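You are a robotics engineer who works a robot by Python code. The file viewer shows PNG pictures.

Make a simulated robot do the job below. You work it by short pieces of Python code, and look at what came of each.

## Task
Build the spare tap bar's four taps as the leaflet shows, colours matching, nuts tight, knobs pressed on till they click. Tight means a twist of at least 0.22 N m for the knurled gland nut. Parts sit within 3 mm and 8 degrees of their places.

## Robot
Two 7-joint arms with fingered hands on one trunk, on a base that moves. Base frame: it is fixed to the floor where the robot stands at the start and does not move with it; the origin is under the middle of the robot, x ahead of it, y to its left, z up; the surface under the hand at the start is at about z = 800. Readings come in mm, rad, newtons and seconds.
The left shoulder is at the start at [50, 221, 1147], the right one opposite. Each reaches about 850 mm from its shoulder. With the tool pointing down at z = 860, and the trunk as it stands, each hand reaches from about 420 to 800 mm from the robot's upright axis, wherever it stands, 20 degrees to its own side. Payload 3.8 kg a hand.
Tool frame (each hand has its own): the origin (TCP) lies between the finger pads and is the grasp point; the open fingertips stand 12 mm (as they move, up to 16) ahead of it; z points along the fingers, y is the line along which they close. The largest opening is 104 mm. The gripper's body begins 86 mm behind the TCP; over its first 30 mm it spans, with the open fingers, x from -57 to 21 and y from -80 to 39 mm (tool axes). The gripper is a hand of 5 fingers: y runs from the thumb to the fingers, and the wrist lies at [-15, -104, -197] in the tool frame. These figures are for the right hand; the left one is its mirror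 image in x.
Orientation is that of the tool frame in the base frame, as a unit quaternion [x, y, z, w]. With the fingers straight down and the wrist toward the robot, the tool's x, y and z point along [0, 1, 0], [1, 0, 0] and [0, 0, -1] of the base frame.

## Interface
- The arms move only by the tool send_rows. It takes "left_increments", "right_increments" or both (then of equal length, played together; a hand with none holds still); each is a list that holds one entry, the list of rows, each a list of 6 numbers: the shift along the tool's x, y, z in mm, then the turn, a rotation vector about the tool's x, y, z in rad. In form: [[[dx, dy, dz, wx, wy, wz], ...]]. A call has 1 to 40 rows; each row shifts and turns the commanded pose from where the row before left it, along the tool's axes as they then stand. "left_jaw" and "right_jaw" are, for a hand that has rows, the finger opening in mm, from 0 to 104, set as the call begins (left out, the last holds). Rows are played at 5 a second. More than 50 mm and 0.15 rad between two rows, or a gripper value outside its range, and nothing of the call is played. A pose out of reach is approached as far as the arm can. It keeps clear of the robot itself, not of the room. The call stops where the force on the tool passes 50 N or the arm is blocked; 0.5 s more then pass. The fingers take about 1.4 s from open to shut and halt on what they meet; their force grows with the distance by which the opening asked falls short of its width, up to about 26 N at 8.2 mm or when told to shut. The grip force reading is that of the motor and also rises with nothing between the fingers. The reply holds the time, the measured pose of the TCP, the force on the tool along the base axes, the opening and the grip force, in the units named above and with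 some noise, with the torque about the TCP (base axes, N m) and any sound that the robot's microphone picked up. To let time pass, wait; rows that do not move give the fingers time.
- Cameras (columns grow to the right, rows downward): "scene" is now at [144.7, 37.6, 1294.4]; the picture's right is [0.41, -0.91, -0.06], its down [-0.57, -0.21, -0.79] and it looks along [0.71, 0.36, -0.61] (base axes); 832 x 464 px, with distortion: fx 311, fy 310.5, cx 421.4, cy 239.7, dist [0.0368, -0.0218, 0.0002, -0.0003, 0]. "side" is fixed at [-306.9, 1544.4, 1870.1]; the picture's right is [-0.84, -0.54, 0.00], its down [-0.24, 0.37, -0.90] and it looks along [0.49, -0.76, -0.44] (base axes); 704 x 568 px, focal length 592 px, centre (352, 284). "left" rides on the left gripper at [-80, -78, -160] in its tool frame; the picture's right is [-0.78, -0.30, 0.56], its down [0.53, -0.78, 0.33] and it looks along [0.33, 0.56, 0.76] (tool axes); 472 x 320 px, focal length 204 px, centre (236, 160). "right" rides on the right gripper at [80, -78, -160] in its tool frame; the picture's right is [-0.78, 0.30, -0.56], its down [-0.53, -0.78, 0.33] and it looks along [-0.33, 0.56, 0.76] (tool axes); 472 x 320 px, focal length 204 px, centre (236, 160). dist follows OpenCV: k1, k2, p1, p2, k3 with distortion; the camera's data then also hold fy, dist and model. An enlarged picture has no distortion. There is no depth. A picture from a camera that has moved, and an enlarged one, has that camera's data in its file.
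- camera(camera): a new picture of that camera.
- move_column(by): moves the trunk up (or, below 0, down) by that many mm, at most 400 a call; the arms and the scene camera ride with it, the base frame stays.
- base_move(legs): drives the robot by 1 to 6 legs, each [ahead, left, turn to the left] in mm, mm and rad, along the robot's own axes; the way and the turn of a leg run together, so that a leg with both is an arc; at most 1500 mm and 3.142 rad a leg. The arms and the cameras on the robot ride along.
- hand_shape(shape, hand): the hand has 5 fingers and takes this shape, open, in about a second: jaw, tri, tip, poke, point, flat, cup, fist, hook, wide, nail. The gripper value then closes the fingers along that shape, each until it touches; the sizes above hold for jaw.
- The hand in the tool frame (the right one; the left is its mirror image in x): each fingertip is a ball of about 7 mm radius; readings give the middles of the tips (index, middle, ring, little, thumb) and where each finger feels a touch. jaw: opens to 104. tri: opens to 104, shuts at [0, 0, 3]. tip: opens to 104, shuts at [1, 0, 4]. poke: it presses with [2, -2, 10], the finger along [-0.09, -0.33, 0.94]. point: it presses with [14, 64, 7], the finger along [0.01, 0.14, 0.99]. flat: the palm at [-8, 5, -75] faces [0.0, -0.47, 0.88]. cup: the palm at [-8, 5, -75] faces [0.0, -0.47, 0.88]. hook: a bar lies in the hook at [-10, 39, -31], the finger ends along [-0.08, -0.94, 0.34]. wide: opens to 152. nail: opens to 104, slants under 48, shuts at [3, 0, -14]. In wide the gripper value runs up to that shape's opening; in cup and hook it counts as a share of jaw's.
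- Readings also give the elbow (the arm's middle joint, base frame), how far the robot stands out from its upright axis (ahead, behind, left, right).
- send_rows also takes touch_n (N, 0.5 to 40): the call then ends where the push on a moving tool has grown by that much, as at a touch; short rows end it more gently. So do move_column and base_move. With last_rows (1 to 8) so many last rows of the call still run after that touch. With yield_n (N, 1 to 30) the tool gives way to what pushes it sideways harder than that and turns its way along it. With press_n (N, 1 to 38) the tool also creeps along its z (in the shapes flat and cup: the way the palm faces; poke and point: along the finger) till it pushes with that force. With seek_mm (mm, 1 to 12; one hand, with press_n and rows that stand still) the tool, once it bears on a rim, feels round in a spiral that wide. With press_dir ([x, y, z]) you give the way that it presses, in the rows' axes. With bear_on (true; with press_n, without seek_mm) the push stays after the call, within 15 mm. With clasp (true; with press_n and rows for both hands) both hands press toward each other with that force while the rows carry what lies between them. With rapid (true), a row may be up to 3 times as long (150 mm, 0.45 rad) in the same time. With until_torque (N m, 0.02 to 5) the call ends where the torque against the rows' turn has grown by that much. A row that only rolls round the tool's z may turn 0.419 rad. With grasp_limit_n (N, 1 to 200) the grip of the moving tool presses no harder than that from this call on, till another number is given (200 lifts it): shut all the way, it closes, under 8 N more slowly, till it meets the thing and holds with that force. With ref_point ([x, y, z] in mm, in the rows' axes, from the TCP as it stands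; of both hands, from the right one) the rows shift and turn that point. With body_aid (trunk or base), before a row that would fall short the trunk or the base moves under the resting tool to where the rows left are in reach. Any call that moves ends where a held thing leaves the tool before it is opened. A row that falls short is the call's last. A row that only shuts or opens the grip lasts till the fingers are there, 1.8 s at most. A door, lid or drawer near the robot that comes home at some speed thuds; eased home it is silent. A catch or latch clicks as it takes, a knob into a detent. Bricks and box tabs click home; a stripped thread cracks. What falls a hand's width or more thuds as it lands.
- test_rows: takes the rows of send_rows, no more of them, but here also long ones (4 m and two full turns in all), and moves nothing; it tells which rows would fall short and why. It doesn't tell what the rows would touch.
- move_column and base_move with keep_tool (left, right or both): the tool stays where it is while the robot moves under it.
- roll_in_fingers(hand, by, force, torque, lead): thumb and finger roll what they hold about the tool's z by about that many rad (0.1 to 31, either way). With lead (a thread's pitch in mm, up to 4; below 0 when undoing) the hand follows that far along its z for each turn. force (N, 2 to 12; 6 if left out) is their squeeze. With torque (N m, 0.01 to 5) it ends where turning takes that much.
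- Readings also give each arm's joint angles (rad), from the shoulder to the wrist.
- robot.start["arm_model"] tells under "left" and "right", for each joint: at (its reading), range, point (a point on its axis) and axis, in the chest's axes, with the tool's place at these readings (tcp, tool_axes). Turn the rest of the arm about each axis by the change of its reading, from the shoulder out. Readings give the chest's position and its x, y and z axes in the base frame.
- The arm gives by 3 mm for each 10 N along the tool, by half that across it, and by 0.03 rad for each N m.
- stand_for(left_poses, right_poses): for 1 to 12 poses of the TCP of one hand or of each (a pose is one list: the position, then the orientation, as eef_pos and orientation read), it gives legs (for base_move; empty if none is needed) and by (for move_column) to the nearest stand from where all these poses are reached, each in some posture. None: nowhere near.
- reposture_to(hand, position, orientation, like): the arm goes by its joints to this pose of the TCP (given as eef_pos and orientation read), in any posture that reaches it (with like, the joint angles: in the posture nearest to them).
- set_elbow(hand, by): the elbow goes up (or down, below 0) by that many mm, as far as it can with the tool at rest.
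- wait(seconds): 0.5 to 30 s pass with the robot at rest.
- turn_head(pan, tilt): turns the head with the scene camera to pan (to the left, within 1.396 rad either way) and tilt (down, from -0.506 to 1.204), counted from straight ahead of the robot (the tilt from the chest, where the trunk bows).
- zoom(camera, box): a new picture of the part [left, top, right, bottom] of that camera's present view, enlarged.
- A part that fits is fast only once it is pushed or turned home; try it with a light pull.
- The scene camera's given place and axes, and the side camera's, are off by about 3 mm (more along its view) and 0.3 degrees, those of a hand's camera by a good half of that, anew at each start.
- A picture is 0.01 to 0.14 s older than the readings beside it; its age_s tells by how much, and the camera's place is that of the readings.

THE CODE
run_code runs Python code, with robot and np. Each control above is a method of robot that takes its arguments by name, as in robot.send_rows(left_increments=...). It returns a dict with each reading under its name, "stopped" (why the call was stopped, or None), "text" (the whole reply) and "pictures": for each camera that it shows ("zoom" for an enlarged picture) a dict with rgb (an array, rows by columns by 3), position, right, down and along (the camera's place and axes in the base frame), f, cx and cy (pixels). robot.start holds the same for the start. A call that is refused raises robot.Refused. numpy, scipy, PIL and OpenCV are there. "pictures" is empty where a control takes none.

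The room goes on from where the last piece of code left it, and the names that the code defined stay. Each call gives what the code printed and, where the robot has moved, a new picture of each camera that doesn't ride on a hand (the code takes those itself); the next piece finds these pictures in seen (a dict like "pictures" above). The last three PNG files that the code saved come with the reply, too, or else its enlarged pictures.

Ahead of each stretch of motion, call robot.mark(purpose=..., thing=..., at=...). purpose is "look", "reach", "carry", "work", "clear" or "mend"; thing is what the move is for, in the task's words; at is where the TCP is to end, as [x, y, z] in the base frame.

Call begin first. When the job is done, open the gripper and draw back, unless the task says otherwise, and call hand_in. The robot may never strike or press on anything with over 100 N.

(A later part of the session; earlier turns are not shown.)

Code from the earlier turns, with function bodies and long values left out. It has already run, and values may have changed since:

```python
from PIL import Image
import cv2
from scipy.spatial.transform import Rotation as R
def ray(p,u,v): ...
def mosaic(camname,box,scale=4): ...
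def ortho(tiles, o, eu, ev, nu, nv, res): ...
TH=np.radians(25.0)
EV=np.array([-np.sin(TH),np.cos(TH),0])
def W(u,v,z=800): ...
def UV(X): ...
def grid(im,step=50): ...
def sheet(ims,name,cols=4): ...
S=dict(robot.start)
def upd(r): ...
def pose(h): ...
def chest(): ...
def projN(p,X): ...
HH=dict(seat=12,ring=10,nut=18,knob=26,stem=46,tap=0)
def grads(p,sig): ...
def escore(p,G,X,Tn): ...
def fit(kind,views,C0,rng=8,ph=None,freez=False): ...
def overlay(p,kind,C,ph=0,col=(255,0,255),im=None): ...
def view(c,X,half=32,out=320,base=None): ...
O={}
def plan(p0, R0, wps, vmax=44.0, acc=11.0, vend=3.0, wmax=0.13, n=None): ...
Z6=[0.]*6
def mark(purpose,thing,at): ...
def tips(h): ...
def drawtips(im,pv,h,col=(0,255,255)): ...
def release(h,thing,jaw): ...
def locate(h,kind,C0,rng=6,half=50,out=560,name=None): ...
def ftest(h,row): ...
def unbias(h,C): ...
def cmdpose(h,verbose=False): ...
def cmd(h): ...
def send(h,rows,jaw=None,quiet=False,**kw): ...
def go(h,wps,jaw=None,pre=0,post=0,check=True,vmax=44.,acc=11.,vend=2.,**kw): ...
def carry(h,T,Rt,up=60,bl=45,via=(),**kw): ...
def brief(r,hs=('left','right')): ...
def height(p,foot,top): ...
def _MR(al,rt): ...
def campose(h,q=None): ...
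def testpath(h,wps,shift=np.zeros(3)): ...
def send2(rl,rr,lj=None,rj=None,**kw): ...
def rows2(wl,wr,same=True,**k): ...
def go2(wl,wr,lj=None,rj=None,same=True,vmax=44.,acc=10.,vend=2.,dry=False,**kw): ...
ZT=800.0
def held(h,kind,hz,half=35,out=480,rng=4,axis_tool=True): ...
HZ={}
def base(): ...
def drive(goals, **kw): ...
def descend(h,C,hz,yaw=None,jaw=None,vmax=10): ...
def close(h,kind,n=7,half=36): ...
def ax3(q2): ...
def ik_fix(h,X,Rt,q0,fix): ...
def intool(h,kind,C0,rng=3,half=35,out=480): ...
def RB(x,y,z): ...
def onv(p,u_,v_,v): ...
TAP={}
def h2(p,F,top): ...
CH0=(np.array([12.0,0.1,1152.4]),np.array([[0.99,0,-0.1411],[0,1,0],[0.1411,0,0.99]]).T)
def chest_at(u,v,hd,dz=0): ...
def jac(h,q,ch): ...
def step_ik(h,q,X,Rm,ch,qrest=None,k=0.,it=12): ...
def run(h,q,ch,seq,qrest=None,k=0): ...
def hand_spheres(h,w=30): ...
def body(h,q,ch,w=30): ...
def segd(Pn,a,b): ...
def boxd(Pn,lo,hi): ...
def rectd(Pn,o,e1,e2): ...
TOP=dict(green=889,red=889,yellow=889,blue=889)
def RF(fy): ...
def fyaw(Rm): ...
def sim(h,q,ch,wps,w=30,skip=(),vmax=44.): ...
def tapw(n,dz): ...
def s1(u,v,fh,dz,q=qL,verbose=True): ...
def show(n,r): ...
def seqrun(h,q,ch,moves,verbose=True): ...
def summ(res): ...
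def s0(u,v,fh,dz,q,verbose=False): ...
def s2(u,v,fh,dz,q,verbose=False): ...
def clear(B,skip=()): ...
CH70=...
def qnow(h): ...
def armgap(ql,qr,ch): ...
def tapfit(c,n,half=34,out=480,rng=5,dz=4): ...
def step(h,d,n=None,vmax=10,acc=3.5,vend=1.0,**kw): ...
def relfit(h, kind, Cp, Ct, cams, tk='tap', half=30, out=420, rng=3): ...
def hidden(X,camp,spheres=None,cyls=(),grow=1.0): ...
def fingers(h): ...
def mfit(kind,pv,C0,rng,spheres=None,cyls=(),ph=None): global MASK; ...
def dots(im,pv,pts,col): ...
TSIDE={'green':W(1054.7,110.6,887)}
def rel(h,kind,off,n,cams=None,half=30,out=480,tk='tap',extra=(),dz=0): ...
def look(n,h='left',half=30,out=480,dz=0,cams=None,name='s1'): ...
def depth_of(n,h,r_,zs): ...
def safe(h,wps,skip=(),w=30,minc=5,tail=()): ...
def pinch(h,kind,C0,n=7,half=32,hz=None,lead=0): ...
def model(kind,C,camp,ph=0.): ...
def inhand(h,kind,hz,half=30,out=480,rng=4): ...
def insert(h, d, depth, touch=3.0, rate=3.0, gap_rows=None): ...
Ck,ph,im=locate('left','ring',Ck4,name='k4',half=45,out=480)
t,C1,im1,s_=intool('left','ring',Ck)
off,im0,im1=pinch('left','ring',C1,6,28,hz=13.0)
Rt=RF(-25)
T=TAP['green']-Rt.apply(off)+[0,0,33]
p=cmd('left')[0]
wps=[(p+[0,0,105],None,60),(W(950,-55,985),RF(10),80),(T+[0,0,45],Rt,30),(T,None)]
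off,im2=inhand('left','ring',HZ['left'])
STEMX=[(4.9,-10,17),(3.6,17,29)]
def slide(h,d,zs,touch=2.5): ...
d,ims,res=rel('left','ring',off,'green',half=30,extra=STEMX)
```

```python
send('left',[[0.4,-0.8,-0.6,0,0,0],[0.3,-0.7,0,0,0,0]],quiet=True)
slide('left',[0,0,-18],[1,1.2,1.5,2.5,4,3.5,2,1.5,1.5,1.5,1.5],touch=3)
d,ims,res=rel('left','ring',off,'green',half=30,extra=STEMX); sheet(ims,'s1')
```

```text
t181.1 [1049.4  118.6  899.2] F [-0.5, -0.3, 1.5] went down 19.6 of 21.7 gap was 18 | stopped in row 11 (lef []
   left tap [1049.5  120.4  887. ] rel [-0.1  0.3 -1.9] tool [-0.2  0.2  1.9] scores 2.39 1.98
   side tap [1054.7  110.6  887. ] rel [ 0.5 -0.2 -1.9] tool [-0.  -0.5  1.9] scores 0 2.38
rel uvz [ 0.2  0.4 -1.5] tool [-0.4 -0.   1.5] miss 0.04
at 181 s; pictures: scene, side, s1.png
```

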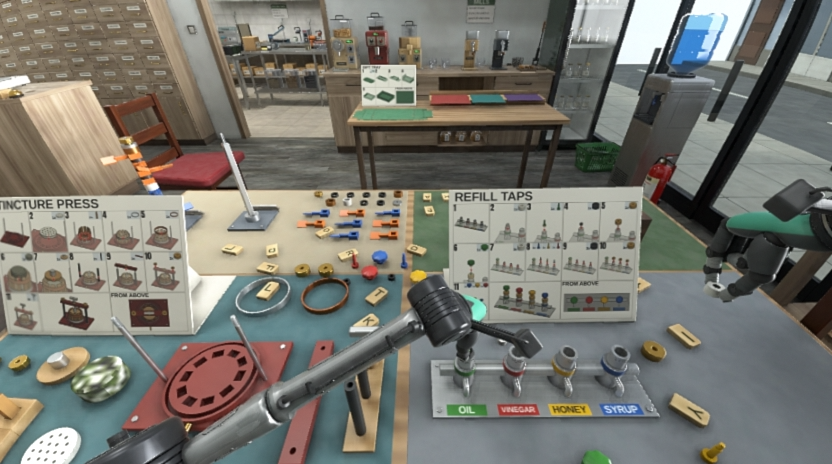

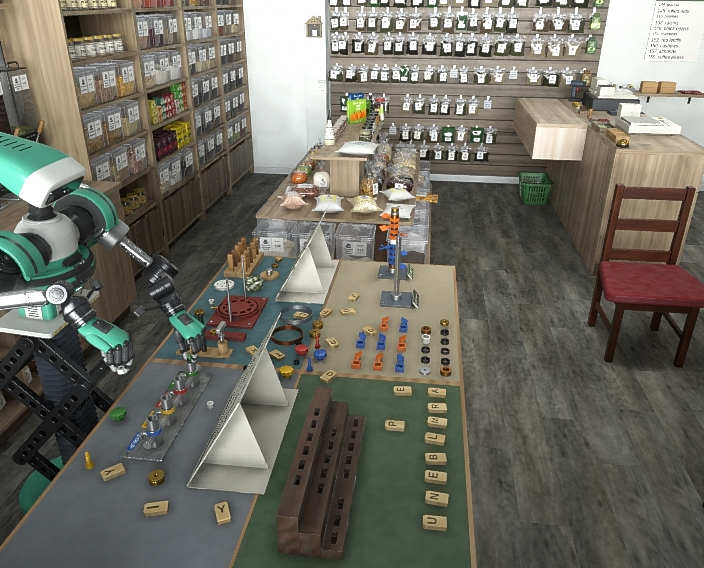

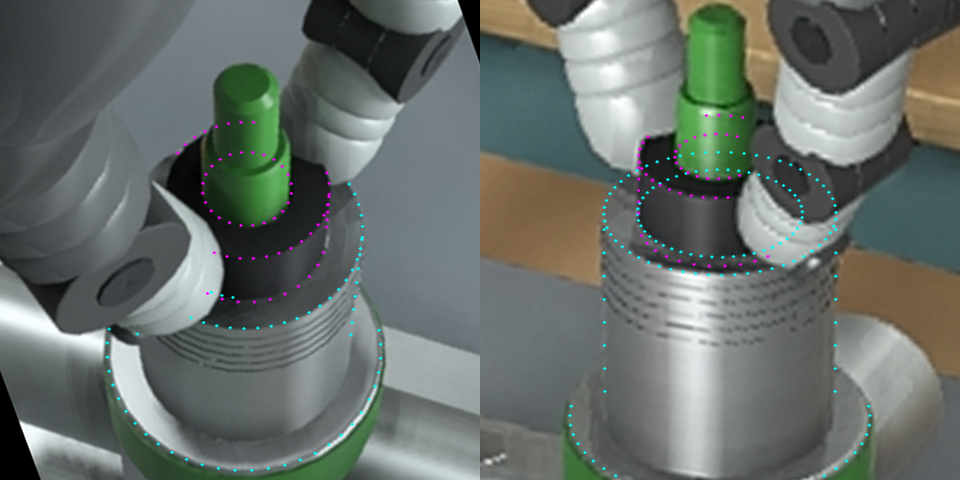

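```python
release('left','black ring',36)
look('green',dz=5);
def chest_at(u,v,hd,dz=70):
    Rz=R.from_euler('z',TH+np.radians(hd)).as_matrix()
    if dz==70: return W(u,v,0)+Rz@CH70[0],Rz@CH70[1]
    t=dz/70; c0=CH0[0]+[0.2,3.4,-2]; Rr=R.from_euler('y',0.1415+t*(0.0725-0.1415)).as_matrix()
    return W(u,v,0)+Rz@(c0+t*(CH70[0]-c0)),Rz@Rr
ch=chest(); p=cmd('left')[0]
qlift,r=sim('left',qnow('left'),ch,[(p+[0,0,90],None)],skip=('green',))
TOP['green']=916
def s0(u,v,fh,q,verbose=False):
    ch=chest_at(u,v,180+fh,70); G=('green',)
    mv=[('nB',[(W(1235,-120,1000),RF(0),70),(W(1197,-307,900),RF(19),50),(W(1197,-307,815),None)],()),
        ('nG',[(W(1200,-300,985),None,90),(W(1180,20,1000),RF(-15),60),(tapw('green',75),RF(-25),30),(tapw('green',10),None)],G),
        ('gk',[(tapw('green',75),None,40),(W(1200,300,930),RF(-41),50),(W(1200,300,822),None)],G),
        ('Gk',[(W(1200,300,960),None,70),(tapw('green',95),RF(-22),30),(tapw('green',40),None)],G),
        ('wB',[(tapw('green',100),None,40),(W(1215,-60,1000),RF(0),80),(W(1188,-406,900),RF(20),60),(W(1188,-406,813),None)],G),
        ('up',[(W(1195,-400,990),None,90),(W(1200,-100,1040),RF(-5),60)],G)]
    return seqrun('left',q,ch,mv,verbose)
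for st in [(1640,60,0),(1640,80,5),(1625,80,5),(1650,60,3),(1630,100,8),(1660,80,0)]:
    q0,res=s0(*st,qlift); print('S0',st,summ(res),np.round(q0,2).tolist())
```

```text
S0 (1640, 60, 0) err 0.0 nB | mg 0.08 j4 nB | cl (7, 'redbase', 1) wB | q2 2.18 up [-0.63, 2.18, 0.72, 2.32, 1.18, -0.96, 1.35]
S0 (1640, 80, 5) err 0.0 nB | mg 0.15 j4 nB | cl (7, 'redbase', 1) wB | q2 1.38 up [0.81, 0.79, -0.61, 2.26, 0.77, -1.68, 0.76]
S0 (1625, 80, 5) err 0.0 nB | mg 0.1 j4 nB | cl (7, 'redbase', 1) wB | q2 2.27 up [-0.57, 2.27, 0.66, 2.31, 1.22, -0.84, 1.33]
S0 (1650, 60, 3) err 0.0 nB | mg 0.15 j2 gk | cl (7, 'redbase', 1) wB | q2 1.42 up [0.83, 0.77, -0.64, 2.24, 0.74, -1.7, 0.8]
S0 (1630, 100, 8) err 0.0 nB | mg 0.16 j4 nB | cl (7, 'redbase', 1) wB | q2 1.27 up [0.79, 0.78, -0.59, 2.25, 0.79, -1.66, 0.71]
S0 (1660, 80, 0) err 0.0 nB | mg 0.15 j4 nB | cl (7, 'redbase', 1) wB | q2 2.22 up [-0.54, 2.22, 0.59, 2.25, 1.23, -0.85, 1.28]
at 183 s; pictures: scene, side, s1.png
```

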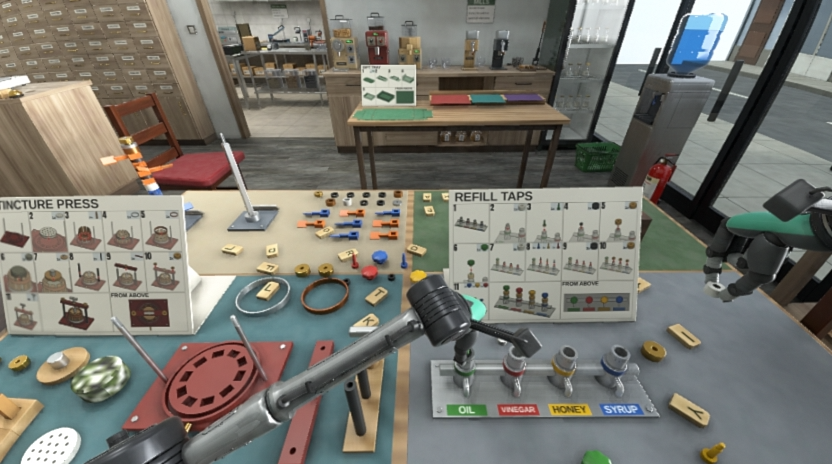

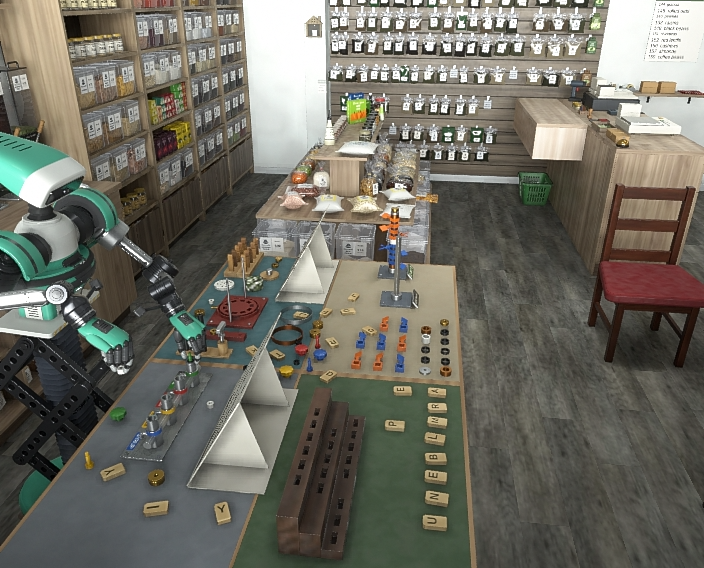

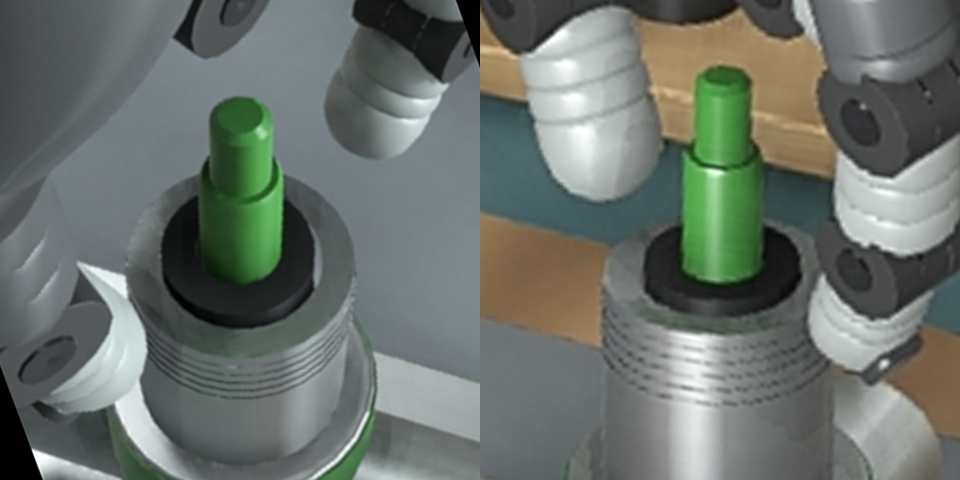

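```python
for c in('left','side'):
    T0=TAP['green'] if c=='left' else TSIDE['green']
    pv=view(c,T0+[0,0,4],24,560); T_=mfit('tap',pv,T0,2,fingers('left') if c=='left' else None,[(T0,9.8,0,2),(T0,4.9,0,17),(T0,3.6,17,29)])[0] if c=='left' else T0
    G=grads(pv,1.2); a0=np.arctan2(pv['position'][1]-T_[1],pv['position'][0]-T_[0])
    def scan(r_,t,zs): 
        sc=[escore(pv,G,T_+np.c_[r_*np.cos(t),r_*np.sin(t),0*t+z],np.c_[-np.sin(t),np.cos(t),0*t]) for z in zs]; return round(float(zs[int(np.argmax(sc))]),1)
    tb=np.r_[np.linspace(a0+1.9,a0+2.5,10),np.linspace(a0-2.5,a0-1.9,10)]; tf=np.linspace(a0-1,a0+1,16)
    print(c,'ring top (back edge)',scan(9.8,tb,np.arange(-2,6,.1)),'shaft foot',scan(5.0,tf,np.arange(-2,6,.1)),'shoulder',scan(4.9,tf,np.arange(14,22,.1)),'top',scan(3.3,tf+np.pi,np.arange(24,34,.1)))
Tl=mosaic('scene',[440,180,650,330],6)
o=W(775,80,1062); ey=(W(918,0,800)-W(775,0,1062)); ey/=np.linalg.norm(ey)
im=ortho(Tl,o+20*ey+EV*95,EV,ey,1400,440,0.25); Image.fromarray(im).save('leaf.png')
pv=view('left',TAP['red']-[0,0,6],26,520); sheet([pv['rgb'],view('scene',TAP['blue']+W(3,0,-6),26,520)['rgb']],'s1')
```

```text
left ring top (back edge) 2.4 shaft foot 1.9 shoulder 19.3 top 29.0
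side ring top (back edge) 2.0 shaft foot 1.8 shoulder 18.3 top 28.4
at 183 s; pictures: leaf.png, s1.png
```

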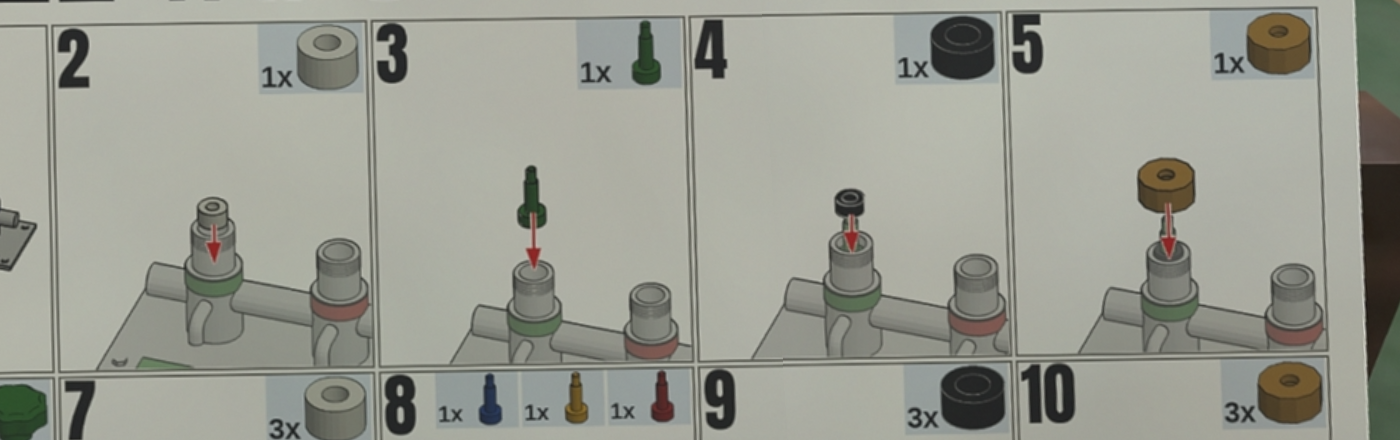

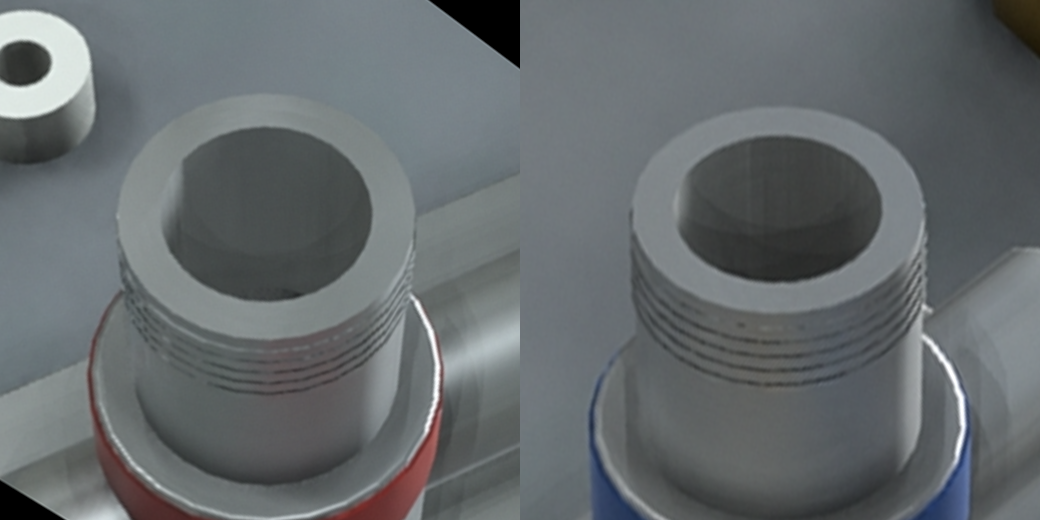

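```python
T_,_,s_,_=mfit('tap',pv,TAP['red'],3); print(UV(T_),s_)
def wall(pv,T_,u,v,r_=10.3):
    o,d=ray(pv,u,v); e=(o-T_)[:2]; a=d[:2]@d[:2]; b=2*e@d[:2]; c=e@e-r_**2; t=(-b+np.sqrt(b*b-4*a*c))/(2*a); return (o+t*d-T_)[2]
print('bottom',wall(pv,T_,275,290.5),'mouth',wall(pv,T_,268,127))
im=pv['rgb'][230:330,200:340].astype(float); im=np.clip((im-40)*3.5,0,255).astype(np.uint8)
Image.fromarray(grid(cv2.resize(im,None,fx=6,fy=6,interpolation=cv2.INTER_CUBIC),60)).save('a1.png')
```

```text
[1048.2  210.4  887. ] 2.1587522394645697
bottom -30.71599151684495 mouth 0.015487089783164265
at 183 s; pictures: a1.png
```

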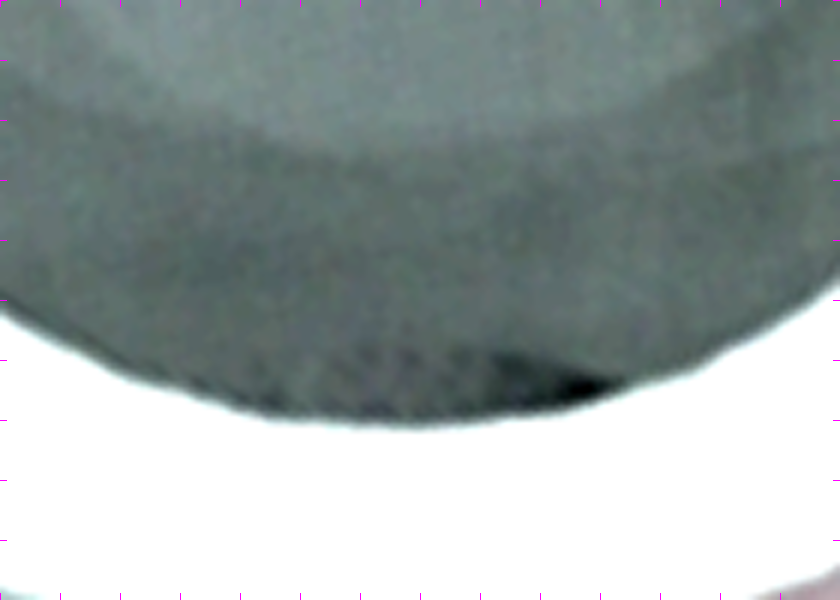

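```python
p=cmd('left')[0]
wps=[(p+[0,0,100],None,55),(W(1075,-90,1015),RF(-8))]
q=safe('left',wps,('green',),w=50)
q0,res=s0(1632,98,8,q,True)
mark('reach','gland nut',W(1197,-307,815))
go('left',wps,jaw=None,acc=9)
drive([(1632,98,-172)])
ims=[]
for n,(k,u,v) in dict(nB=('nut',1197,-307),wB=('seat',1188,-406),gk=('knob',1200,300)).items():
    p=view('scene',W(u,v,ZT+HH[k]/2),40,400); C,ph,s_=fit(k,[p],W(u,v,ZT),10); O[n]=dict(kind=k,C=C,ph=ph)
    print(n,UV(C),round(np.degrees(ph-TH),1),round(s_,2)); ims.append(overlay(p,k,C,ph))
sheet(ims,'s1')
```

```text
sim err 0.0 mg 0.2 j 4 q2 0.7 (52, 'pipe', 5) [1325.0, -356.0, 1038.0]
   nB err 0.0 mg 0.17 j 4 q2 1.03 (8, 'redbase', 1) [1621.0, -357.0, 1040.0]
   nG err 0.0 mg 0.31 j 4 q2 1.05 (14, 'redbase', 0) [1390.0, -153.0, 1048.0]
   gk err 0.0 mg 0.22 j 2 q2 0.07 (52, 'pipe', 0) [1423.0, -71.0, 1015.0]
   Gk err 0.0 mg 0.21 j 2 q2 0.05 (64, 'pipe', 0) [1385.0, -151.0, 1055.0]
   wB err 0.0 mg 0.24 j 4 q2 1.13 (7, 'redbase', 1) [1616.0, -372.0, 1061.0]
   up err 0.0 mg 0.27 j 4 q2 1.23 (13, 'redbase', 0) [1489.0, -337.0, 1069.0]
t185.4 left [1077.8  -89.  1015.3] err [2.8 1.  0.3] yaw 171.8 tilt 0.2 F [0.8, -0.2, -0.1] w 35.3 g 0.1 stop None
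legs [[-124.76, -50.23, 0.14]]
base [1630.    99.5] -171.85
t187.3 left [1222.2  -88.4 1016.4] err  yaw -179.8 tilt 0.2 F [0.3, -0.6, -0.2] w 35.3 g 0.0 stop None
t187.3 right [1146.5  434.2 1075. ] err  yaw -176.6 tilt 0.3 F [-0.6, 0.3, 0.4] w 12.1 g 6.8 stop None
nB [1197.5 -305.3  800. ] -11.9 3.38
wB [1187.9 -404.4  800. ] -25.0 3.71
gk [1200.8  303.7  800. ] -19.0 2.52
at 187 s; pictures: scene, side, s1.png
```

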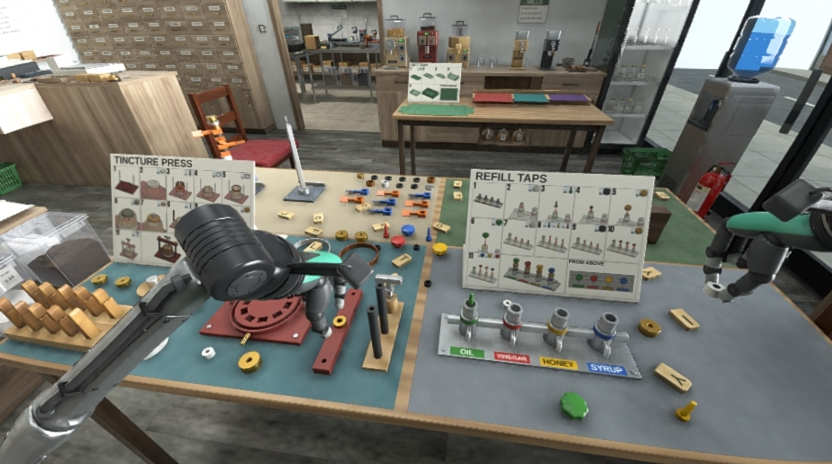

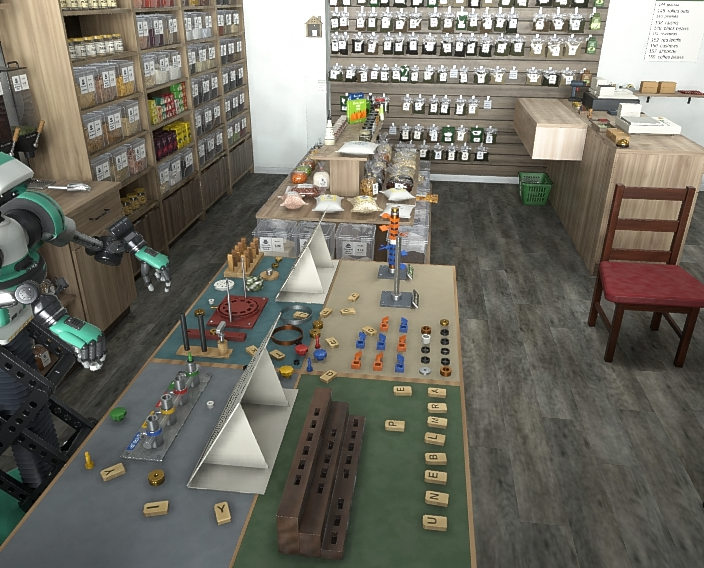

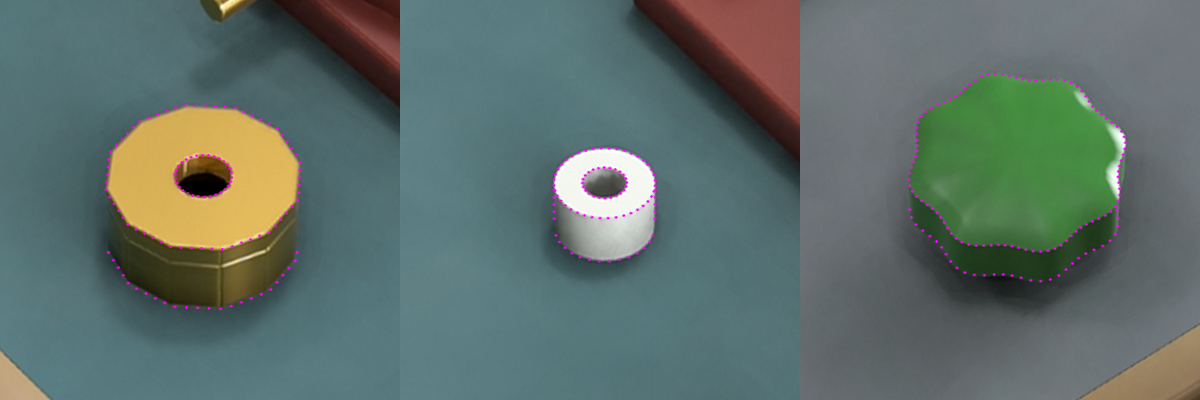

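```python
Cn0=W(1193.5,-306.5,ZT)
wps=[(Cn0+[0,0,110],RF(18),70),(Cn0+[0,0,38],None)]
safe('left',wps,w=48,tail=[(Cn0+[0,0,15],None)],minc=2)
go('left',wps,jaw=49,acc=8)
Cn,phn,im=locate('left','nut',Cn0,name='nB',out=480)
descend('left',Cn,15.5,vmax=9)
t,C1,im1,s_=intool('left','nut',Cn,half=42); print(t)
sheet([im,im1],'s1')
```

```text
sim err 0.0 mg 0.2 j 4 q2 0.99 (6, 'redbase', 0) [1620.0, -352.0, 1036.0]
t190.0 left [1191.5 -307.8  836.3] err [-2.  -1.3 -1.7] yaw -162.3 tilt 0.1 F [-0.2, 0.0, 0.4] w 47.0 g 0.1 stop None
seen nut [1192.1 -306.3  800. ] phase -16.5 score 2.45 vs guess [-1.4  0.2]
t191.2 left [1193.7 -306.1  814.9] err [-0.4 -0.5 -0.6] yaw -162.3 tilt 0.1 F [-0.3, 0.7, 0.0] w 47.0 g 0.1 stop None
[-0.7  3.  14.5]
at 191 s; pictures: scene, side, s1.png
```

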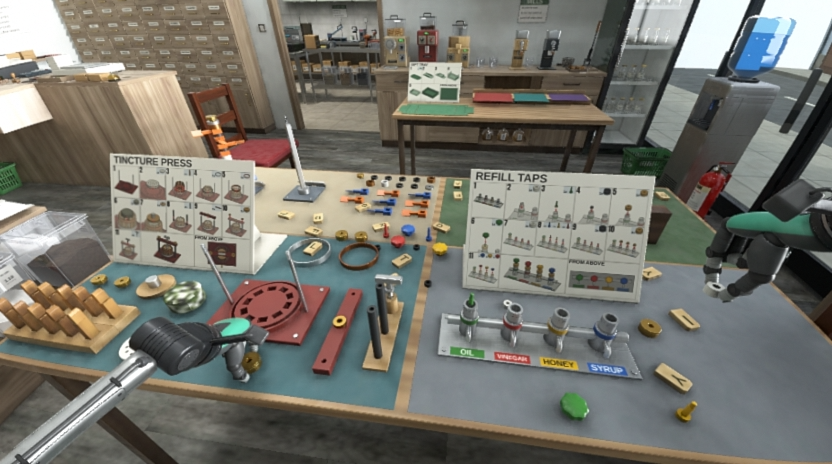

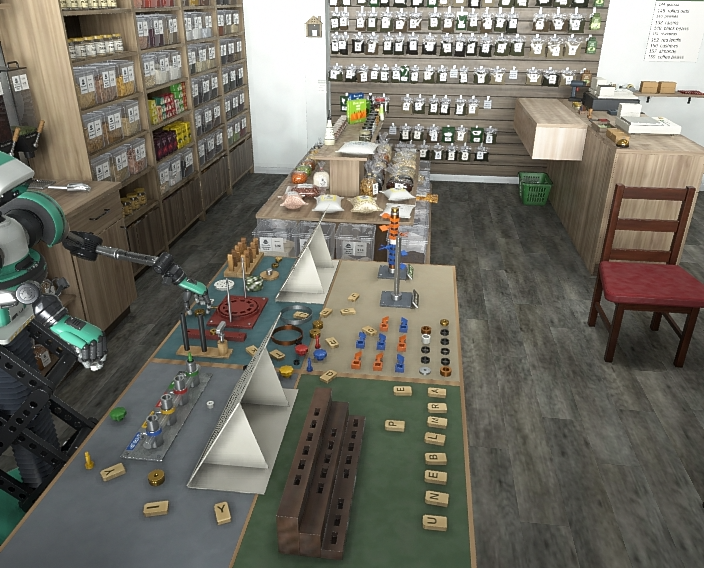

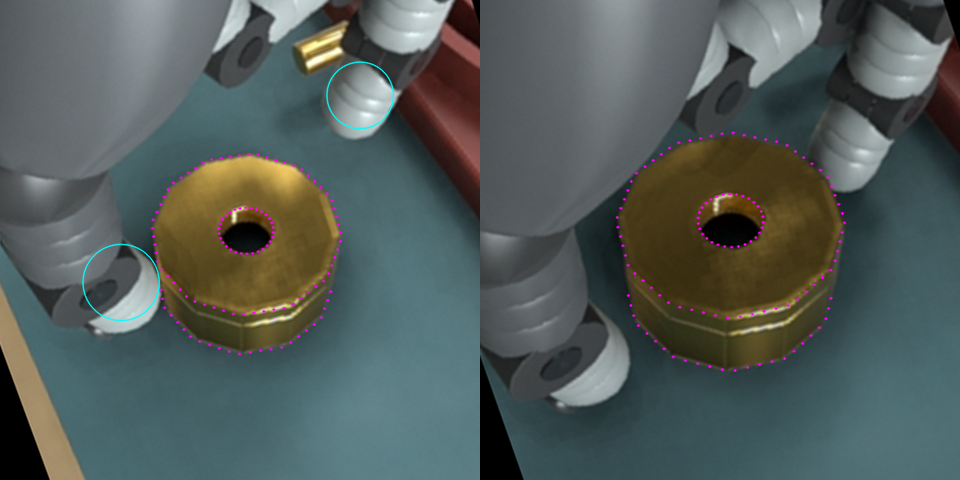

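```python
NUTA=18.65
off,im0,im1=pinch('left','nut',C1,10,38,hz=15.0)
off,im=inhand('left','nut',HZ['left'],half=38)
Rt=RF(-22); T=TAP['green']-Rt.apply(off)+[0,0,33]; p=cmd('left')[0]
wps=[(p+W(8,5,165),None,90),(W(1185,0,1005),RF(-12),70),(T+[0,0,42],Rt,30),(T,None)]
safe('left',wps,('green',),w=36); mark('carry','gland nut',T-[0,0,36])
go('left',wps,acc=7,vend=1.0,vmax=38)
off,im2=inhand('left','nut',HZ['left'],half=38)
STEMX=[(9.8,0,2),(4.9,0,19),(3.6,17,29)]
d,ims,res=rel('left','nut',off,'green',half=46,extra=STEMX); sheet([im2]+ims,'s1')
```

```text
before [-0.8  3.  14.5] score 2.35 corr [-0.7  1.3] -0.3
t192.9 left [1192.7 -305.9  816.4] err [ 0.1 -0.5  0.6] yaw -162.3 tilt 0.0 F [0.6, 0.2, -0.2] w 31.9 g 10.0 stop None
held nut uvz [1192.2 -307.9  800. ] tool [ 0.7  1.  16.4] score 2.32 touch [[0.2, 18.5, 3.8], [-0.5, -19.5, 3.4]]
tips [-0.1, 23.0, 3.9] [0.4, -24.9, 2.9]
in hand nut [ 0.7  1.  16.4] 2.48
   sim err 0.0 mg 0.31 j 4 q2 1.01 (15, 'redbase', 0) [1383.0, -145.0, 1062.0]
t198.3 left [1048.5  119.6  937. ] err [-2.  -0.4  0.6] yaw 158.0 tilt 0.2 F [0.3, 0.2, -1.0] w 31.8 g 10.6 stop None
in hand nut [ 0.3  0.5 16.4] 2.51
   left tap [1050.1  120.6  887. ] rel [-0.8 -1.4 32.5] tool [  1.6   0.2 -32.5] scores 2.41 2.5
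   side tap [1054.7  110.6  887. ] rel [-1.7 -0.2 32.5] tool [  0.9   1.5 -32.5] scores 0 3.33
rel uvz [-1.1 -1.5 31.7] tool [  1.9   0.5 -31.7] miss 0.09
at 198 s; pictures: scene, side, s1.png
```

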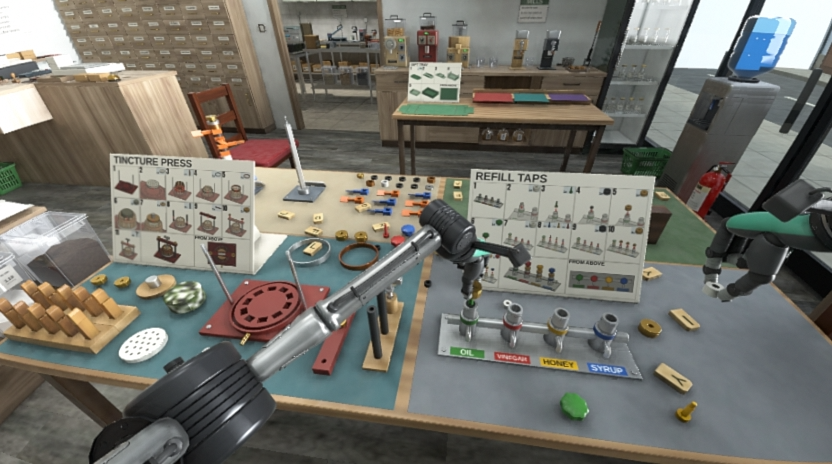

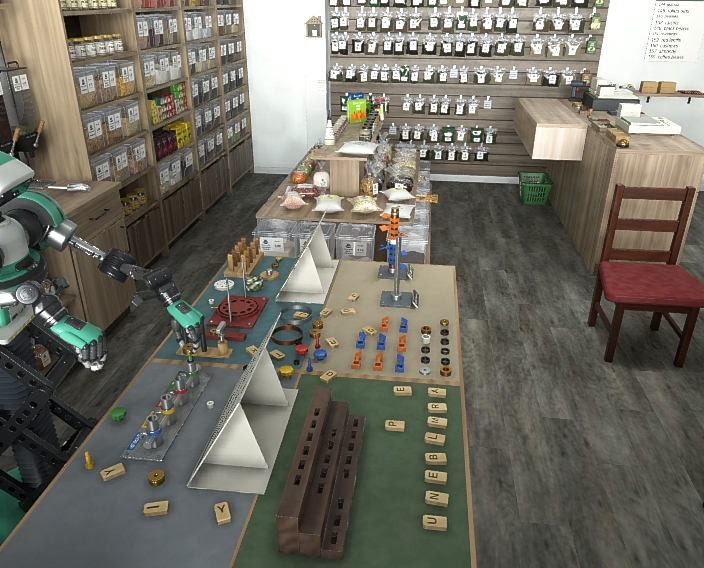

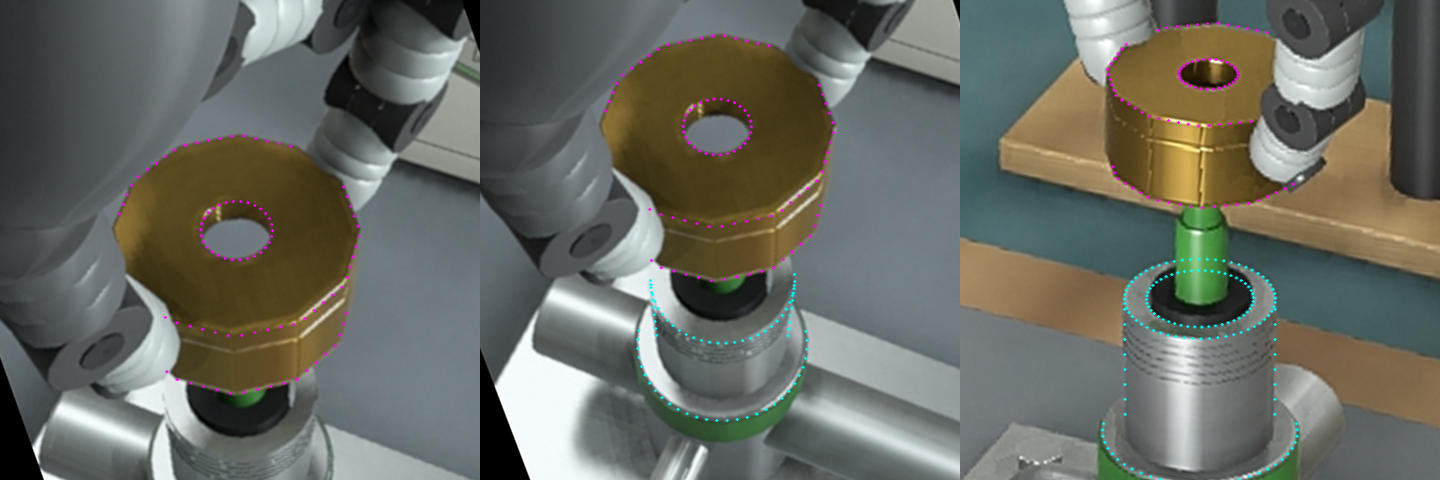

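```python
def armerr(h):
    pc,Rc=cmd(h); a=(pose(h)[0]+campose(h)[0])/2; return Rc.inv().apply(a-pc)
e=armerr('left'); print('arm err tool',e)
dd=d.copy(); dd[:2]-=0.7*e[:2]
slide('left',dd,[2,3.5,4.5,4.5,4,3,2,1.2],touch=3)
d,ims,res=rel('left','nut',off,'green',half=36,extra=STEMX,dz=3); print(armerr('left')); sheet(ims,'s1')
```

```text
arm err tool [ 0.9  1.  -0.1]
t200.2 [1051.6  120.   912.2] F [-1.3, -0.7, 0.2] went down 24.8 of 24.7 gap was 31.7 |  []
   left tap [1048.9  119.9  887. ] rel [1.8 0.1 7.2] tool [-0.7 -1.6 -7.2] scores 3.32 2.46
   side tap [1054.7  110.6  887. ] rel [0.8 1.6 7.2] tool [-1.7 -0.1 -7.2] scores 0 2.42
rel uvz [ 1.3 -0.1  6.3] tool [-0.4 -1.3 -6.3] miss 0.23
[ 0.3 -1.4 -0.4]
at 200 s; pictures: scene, side, s1.png
```

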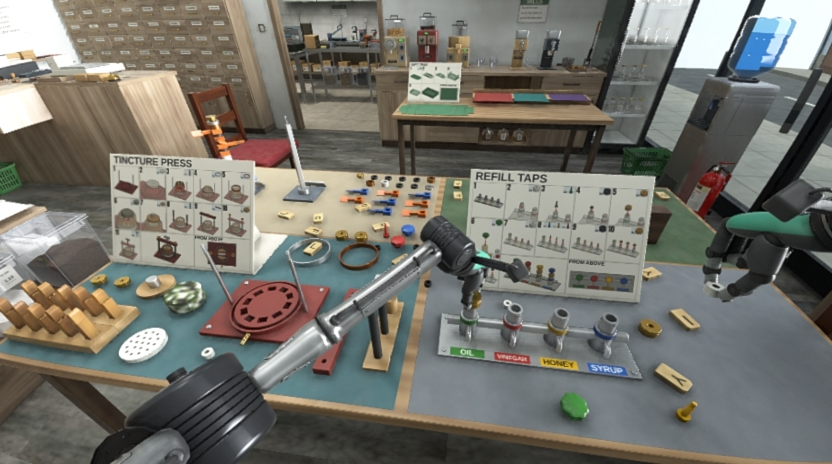

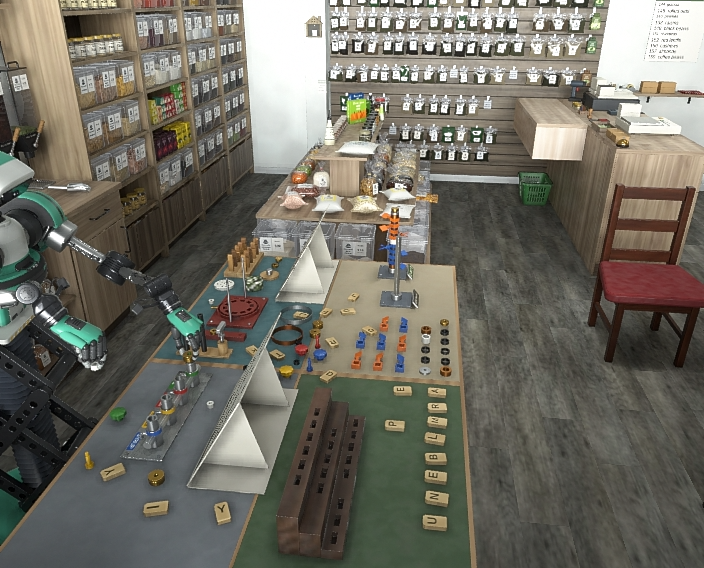

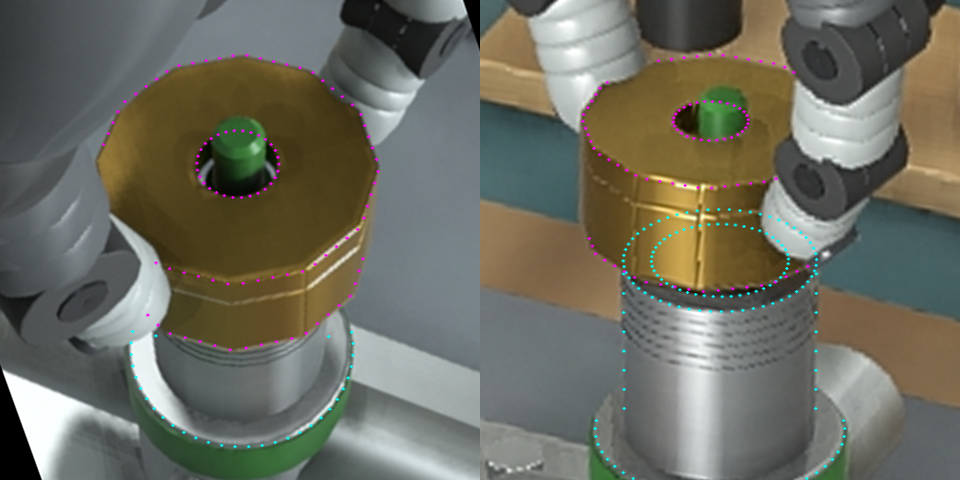

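```python
for i in range(3):
    r=upd(robot.wait(seconds=0.5)); d,ims,res=rel('left','nut',off,'green',half=36,extra=STEMX,dz=3,out=360); print(S['time_s'],armerr('left'),S['chest position'])
```

```text
left tap [1048.6  120.   887. ] rel [ 2.  -0.   7.3] tool [-0.7 -1.9 -7.3] scores 3.51 2.59
   side tap [1054.7  110.6  887. ] rel [0.8 1.6 7.3] tool [-1.8 -0.2 -7.3] scores 0 2.62
rel uvz [ 1.5 -0.2  6.2] tool [-0.4 -1.5 -6.2] miss 0.23
200.7 [ 0.3 -1.5 -0.5] [1441.6, 783.1, 1222.3]
   left tap [1048.5  120.   887. ] rel [ 2.1 -0.1  7.4] tool [-0.7 -2.  -7.4] scores 3.48 2.65
   side tap [1054.7  110.6  887. ] rel [0.7 1.7 7.4] tool [-1.9  0.1 -7.4] scores 0 2.62
rel uvz [ 1.5 -0.3  6.1] tool [-0.3 -1.5 -6.1] miss 0.17
201.2 [ 0.4 -1.4 -0.6] [1441.6, 783.1, 1222.3]
   left tap [1048.5  120.   887. ] rel [ 2.1 -0.   7.4] tool [-0.7 -1.9 -7.4] scores 3.44 2.62
   side tap [1054.7  110.6  887. ] rel [0.7 1.8 7.4] tool [-1.9  0.  -7.4] scores 0 2.61
rel uvz [ 1.5 -0.3  6.2] tool [-0.3 -1.5 -6.2] miss 0.19
201.7 [ 0.4 -1.4 -0.6] [1441.6, 783.1, 1222.3]
at 202 s; pictures: scene, side, 809_zoom.png, 815_zoom.png, 817_zoom.png
```

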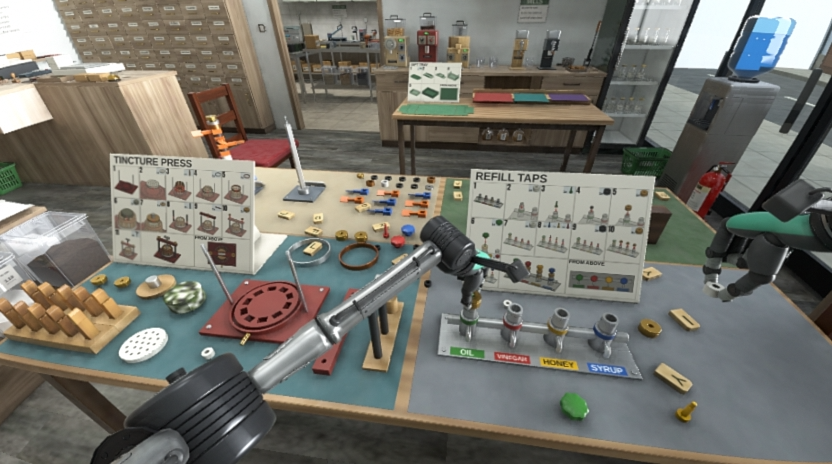

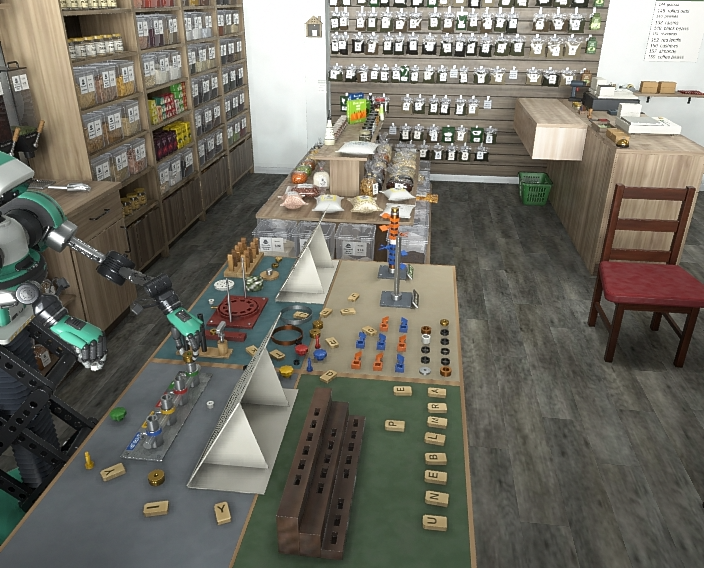

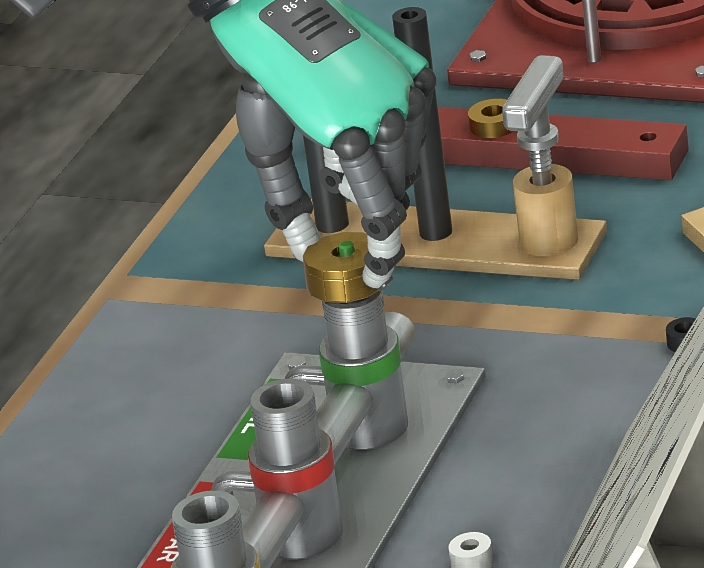

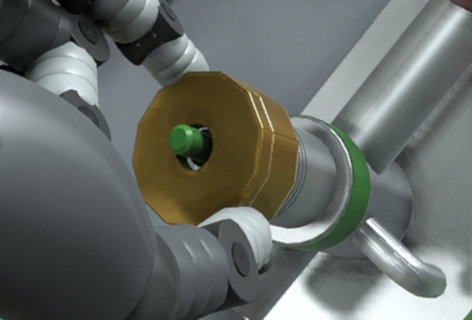

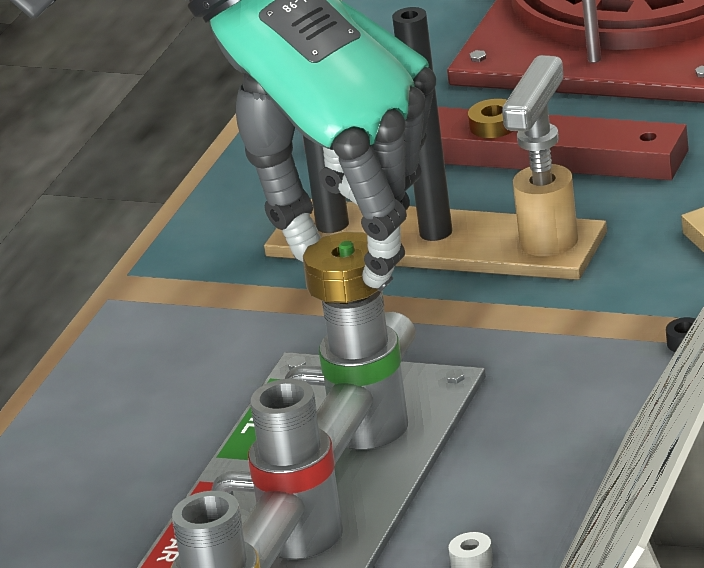

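```python
slide('left',[-0.3,-1.6,-6.2],[0.3,0.5,1.2,1.5,1.5,1.5,1.5,1.5,1.5,1.5],touch=3)
d,ims,res=rel('left','nut',off,'green',half=36,extra=STEMX,dz=3); print(armerr('left')); sheet(ims,'s1')
```

```text
t204.2 [1047.4  121.6  905.4] F [0.2, -0.2, -0.2] went down 7.0 of 12.5 gap was 6.2 | stopped in row 10 (lef []
   left tap [1048.9  120.   887. ] rel [-1.9  0.1  0.3] tool [ 0.6  1.8 -0.3] scores 3.36 2.43
   side tap [1054.7  110.6  887. ] rel [-2.1  1.2  0.3] tool [-0.4  2.4 -0.3] scores 0 2.41
rel uvz [-1.9  0.2 -0.1] tool [0.6 1.8 0.1] miss 0.36
[ 0.4  0.7 -1.5]
at 204 s; pictures: scene, side, s1.png
```

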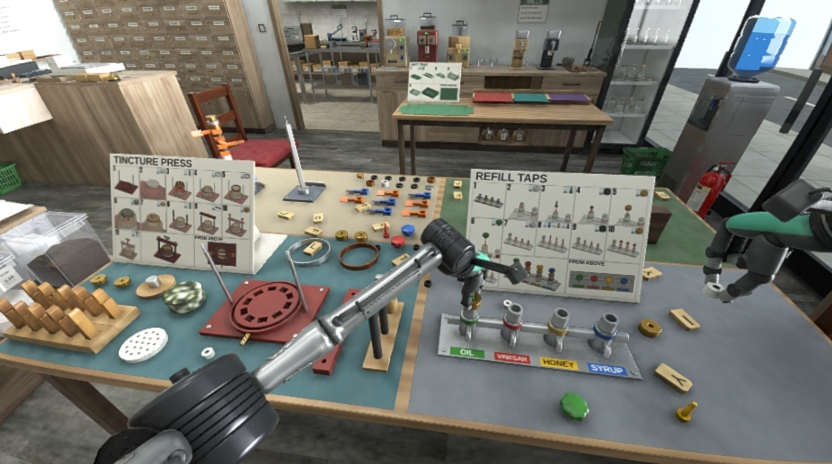

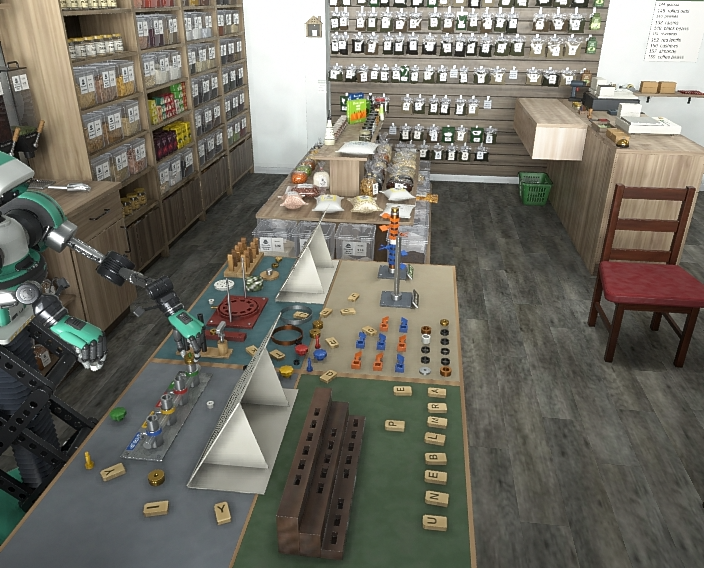

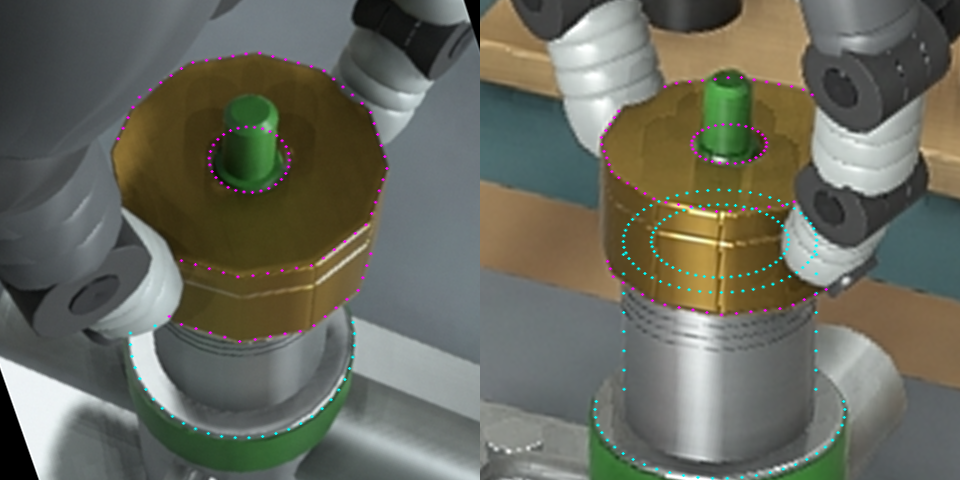

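```python
print(UV(cmd('left')[0]))
send('left',[[-0.2,-0.55,0,0,0,0],[-0.2,-0.55,0,0,0,0],Z6])
d,ims,res=rel('left','nut',off,'green',half=36,extra=STEMX,dz=3); print(armerr('left')); sheet(ims,'s1')
```

```text
[1048.7  121.3  903. ]
t204.9 left [1049.8  121.4  903.1] err [-0.1  0.2  0.1] yaw 158.0 tilt 0.3 F [-0.2, 0.3, 0.2] w 32.2 g 10.2 stop None
   left tap [1048.7  118.3  887. ] rel [0.3 1.5 0.6] tool [-1.5  0.3 -0.6] scores 3.37 2.17
   side tap [1054.7  110.6  887. ] rel [-1.   4.6  0.6] tool [-3.9  2.7 -0.6] scores 0 1.94
rel uvz [-0.2  1.4 -0.9] tool [-1.3  0.7  0.9] miss 0.76
[ 0.6 -0.6 -0.5]
at 205 s; pictures: scene, side, s1.png
```

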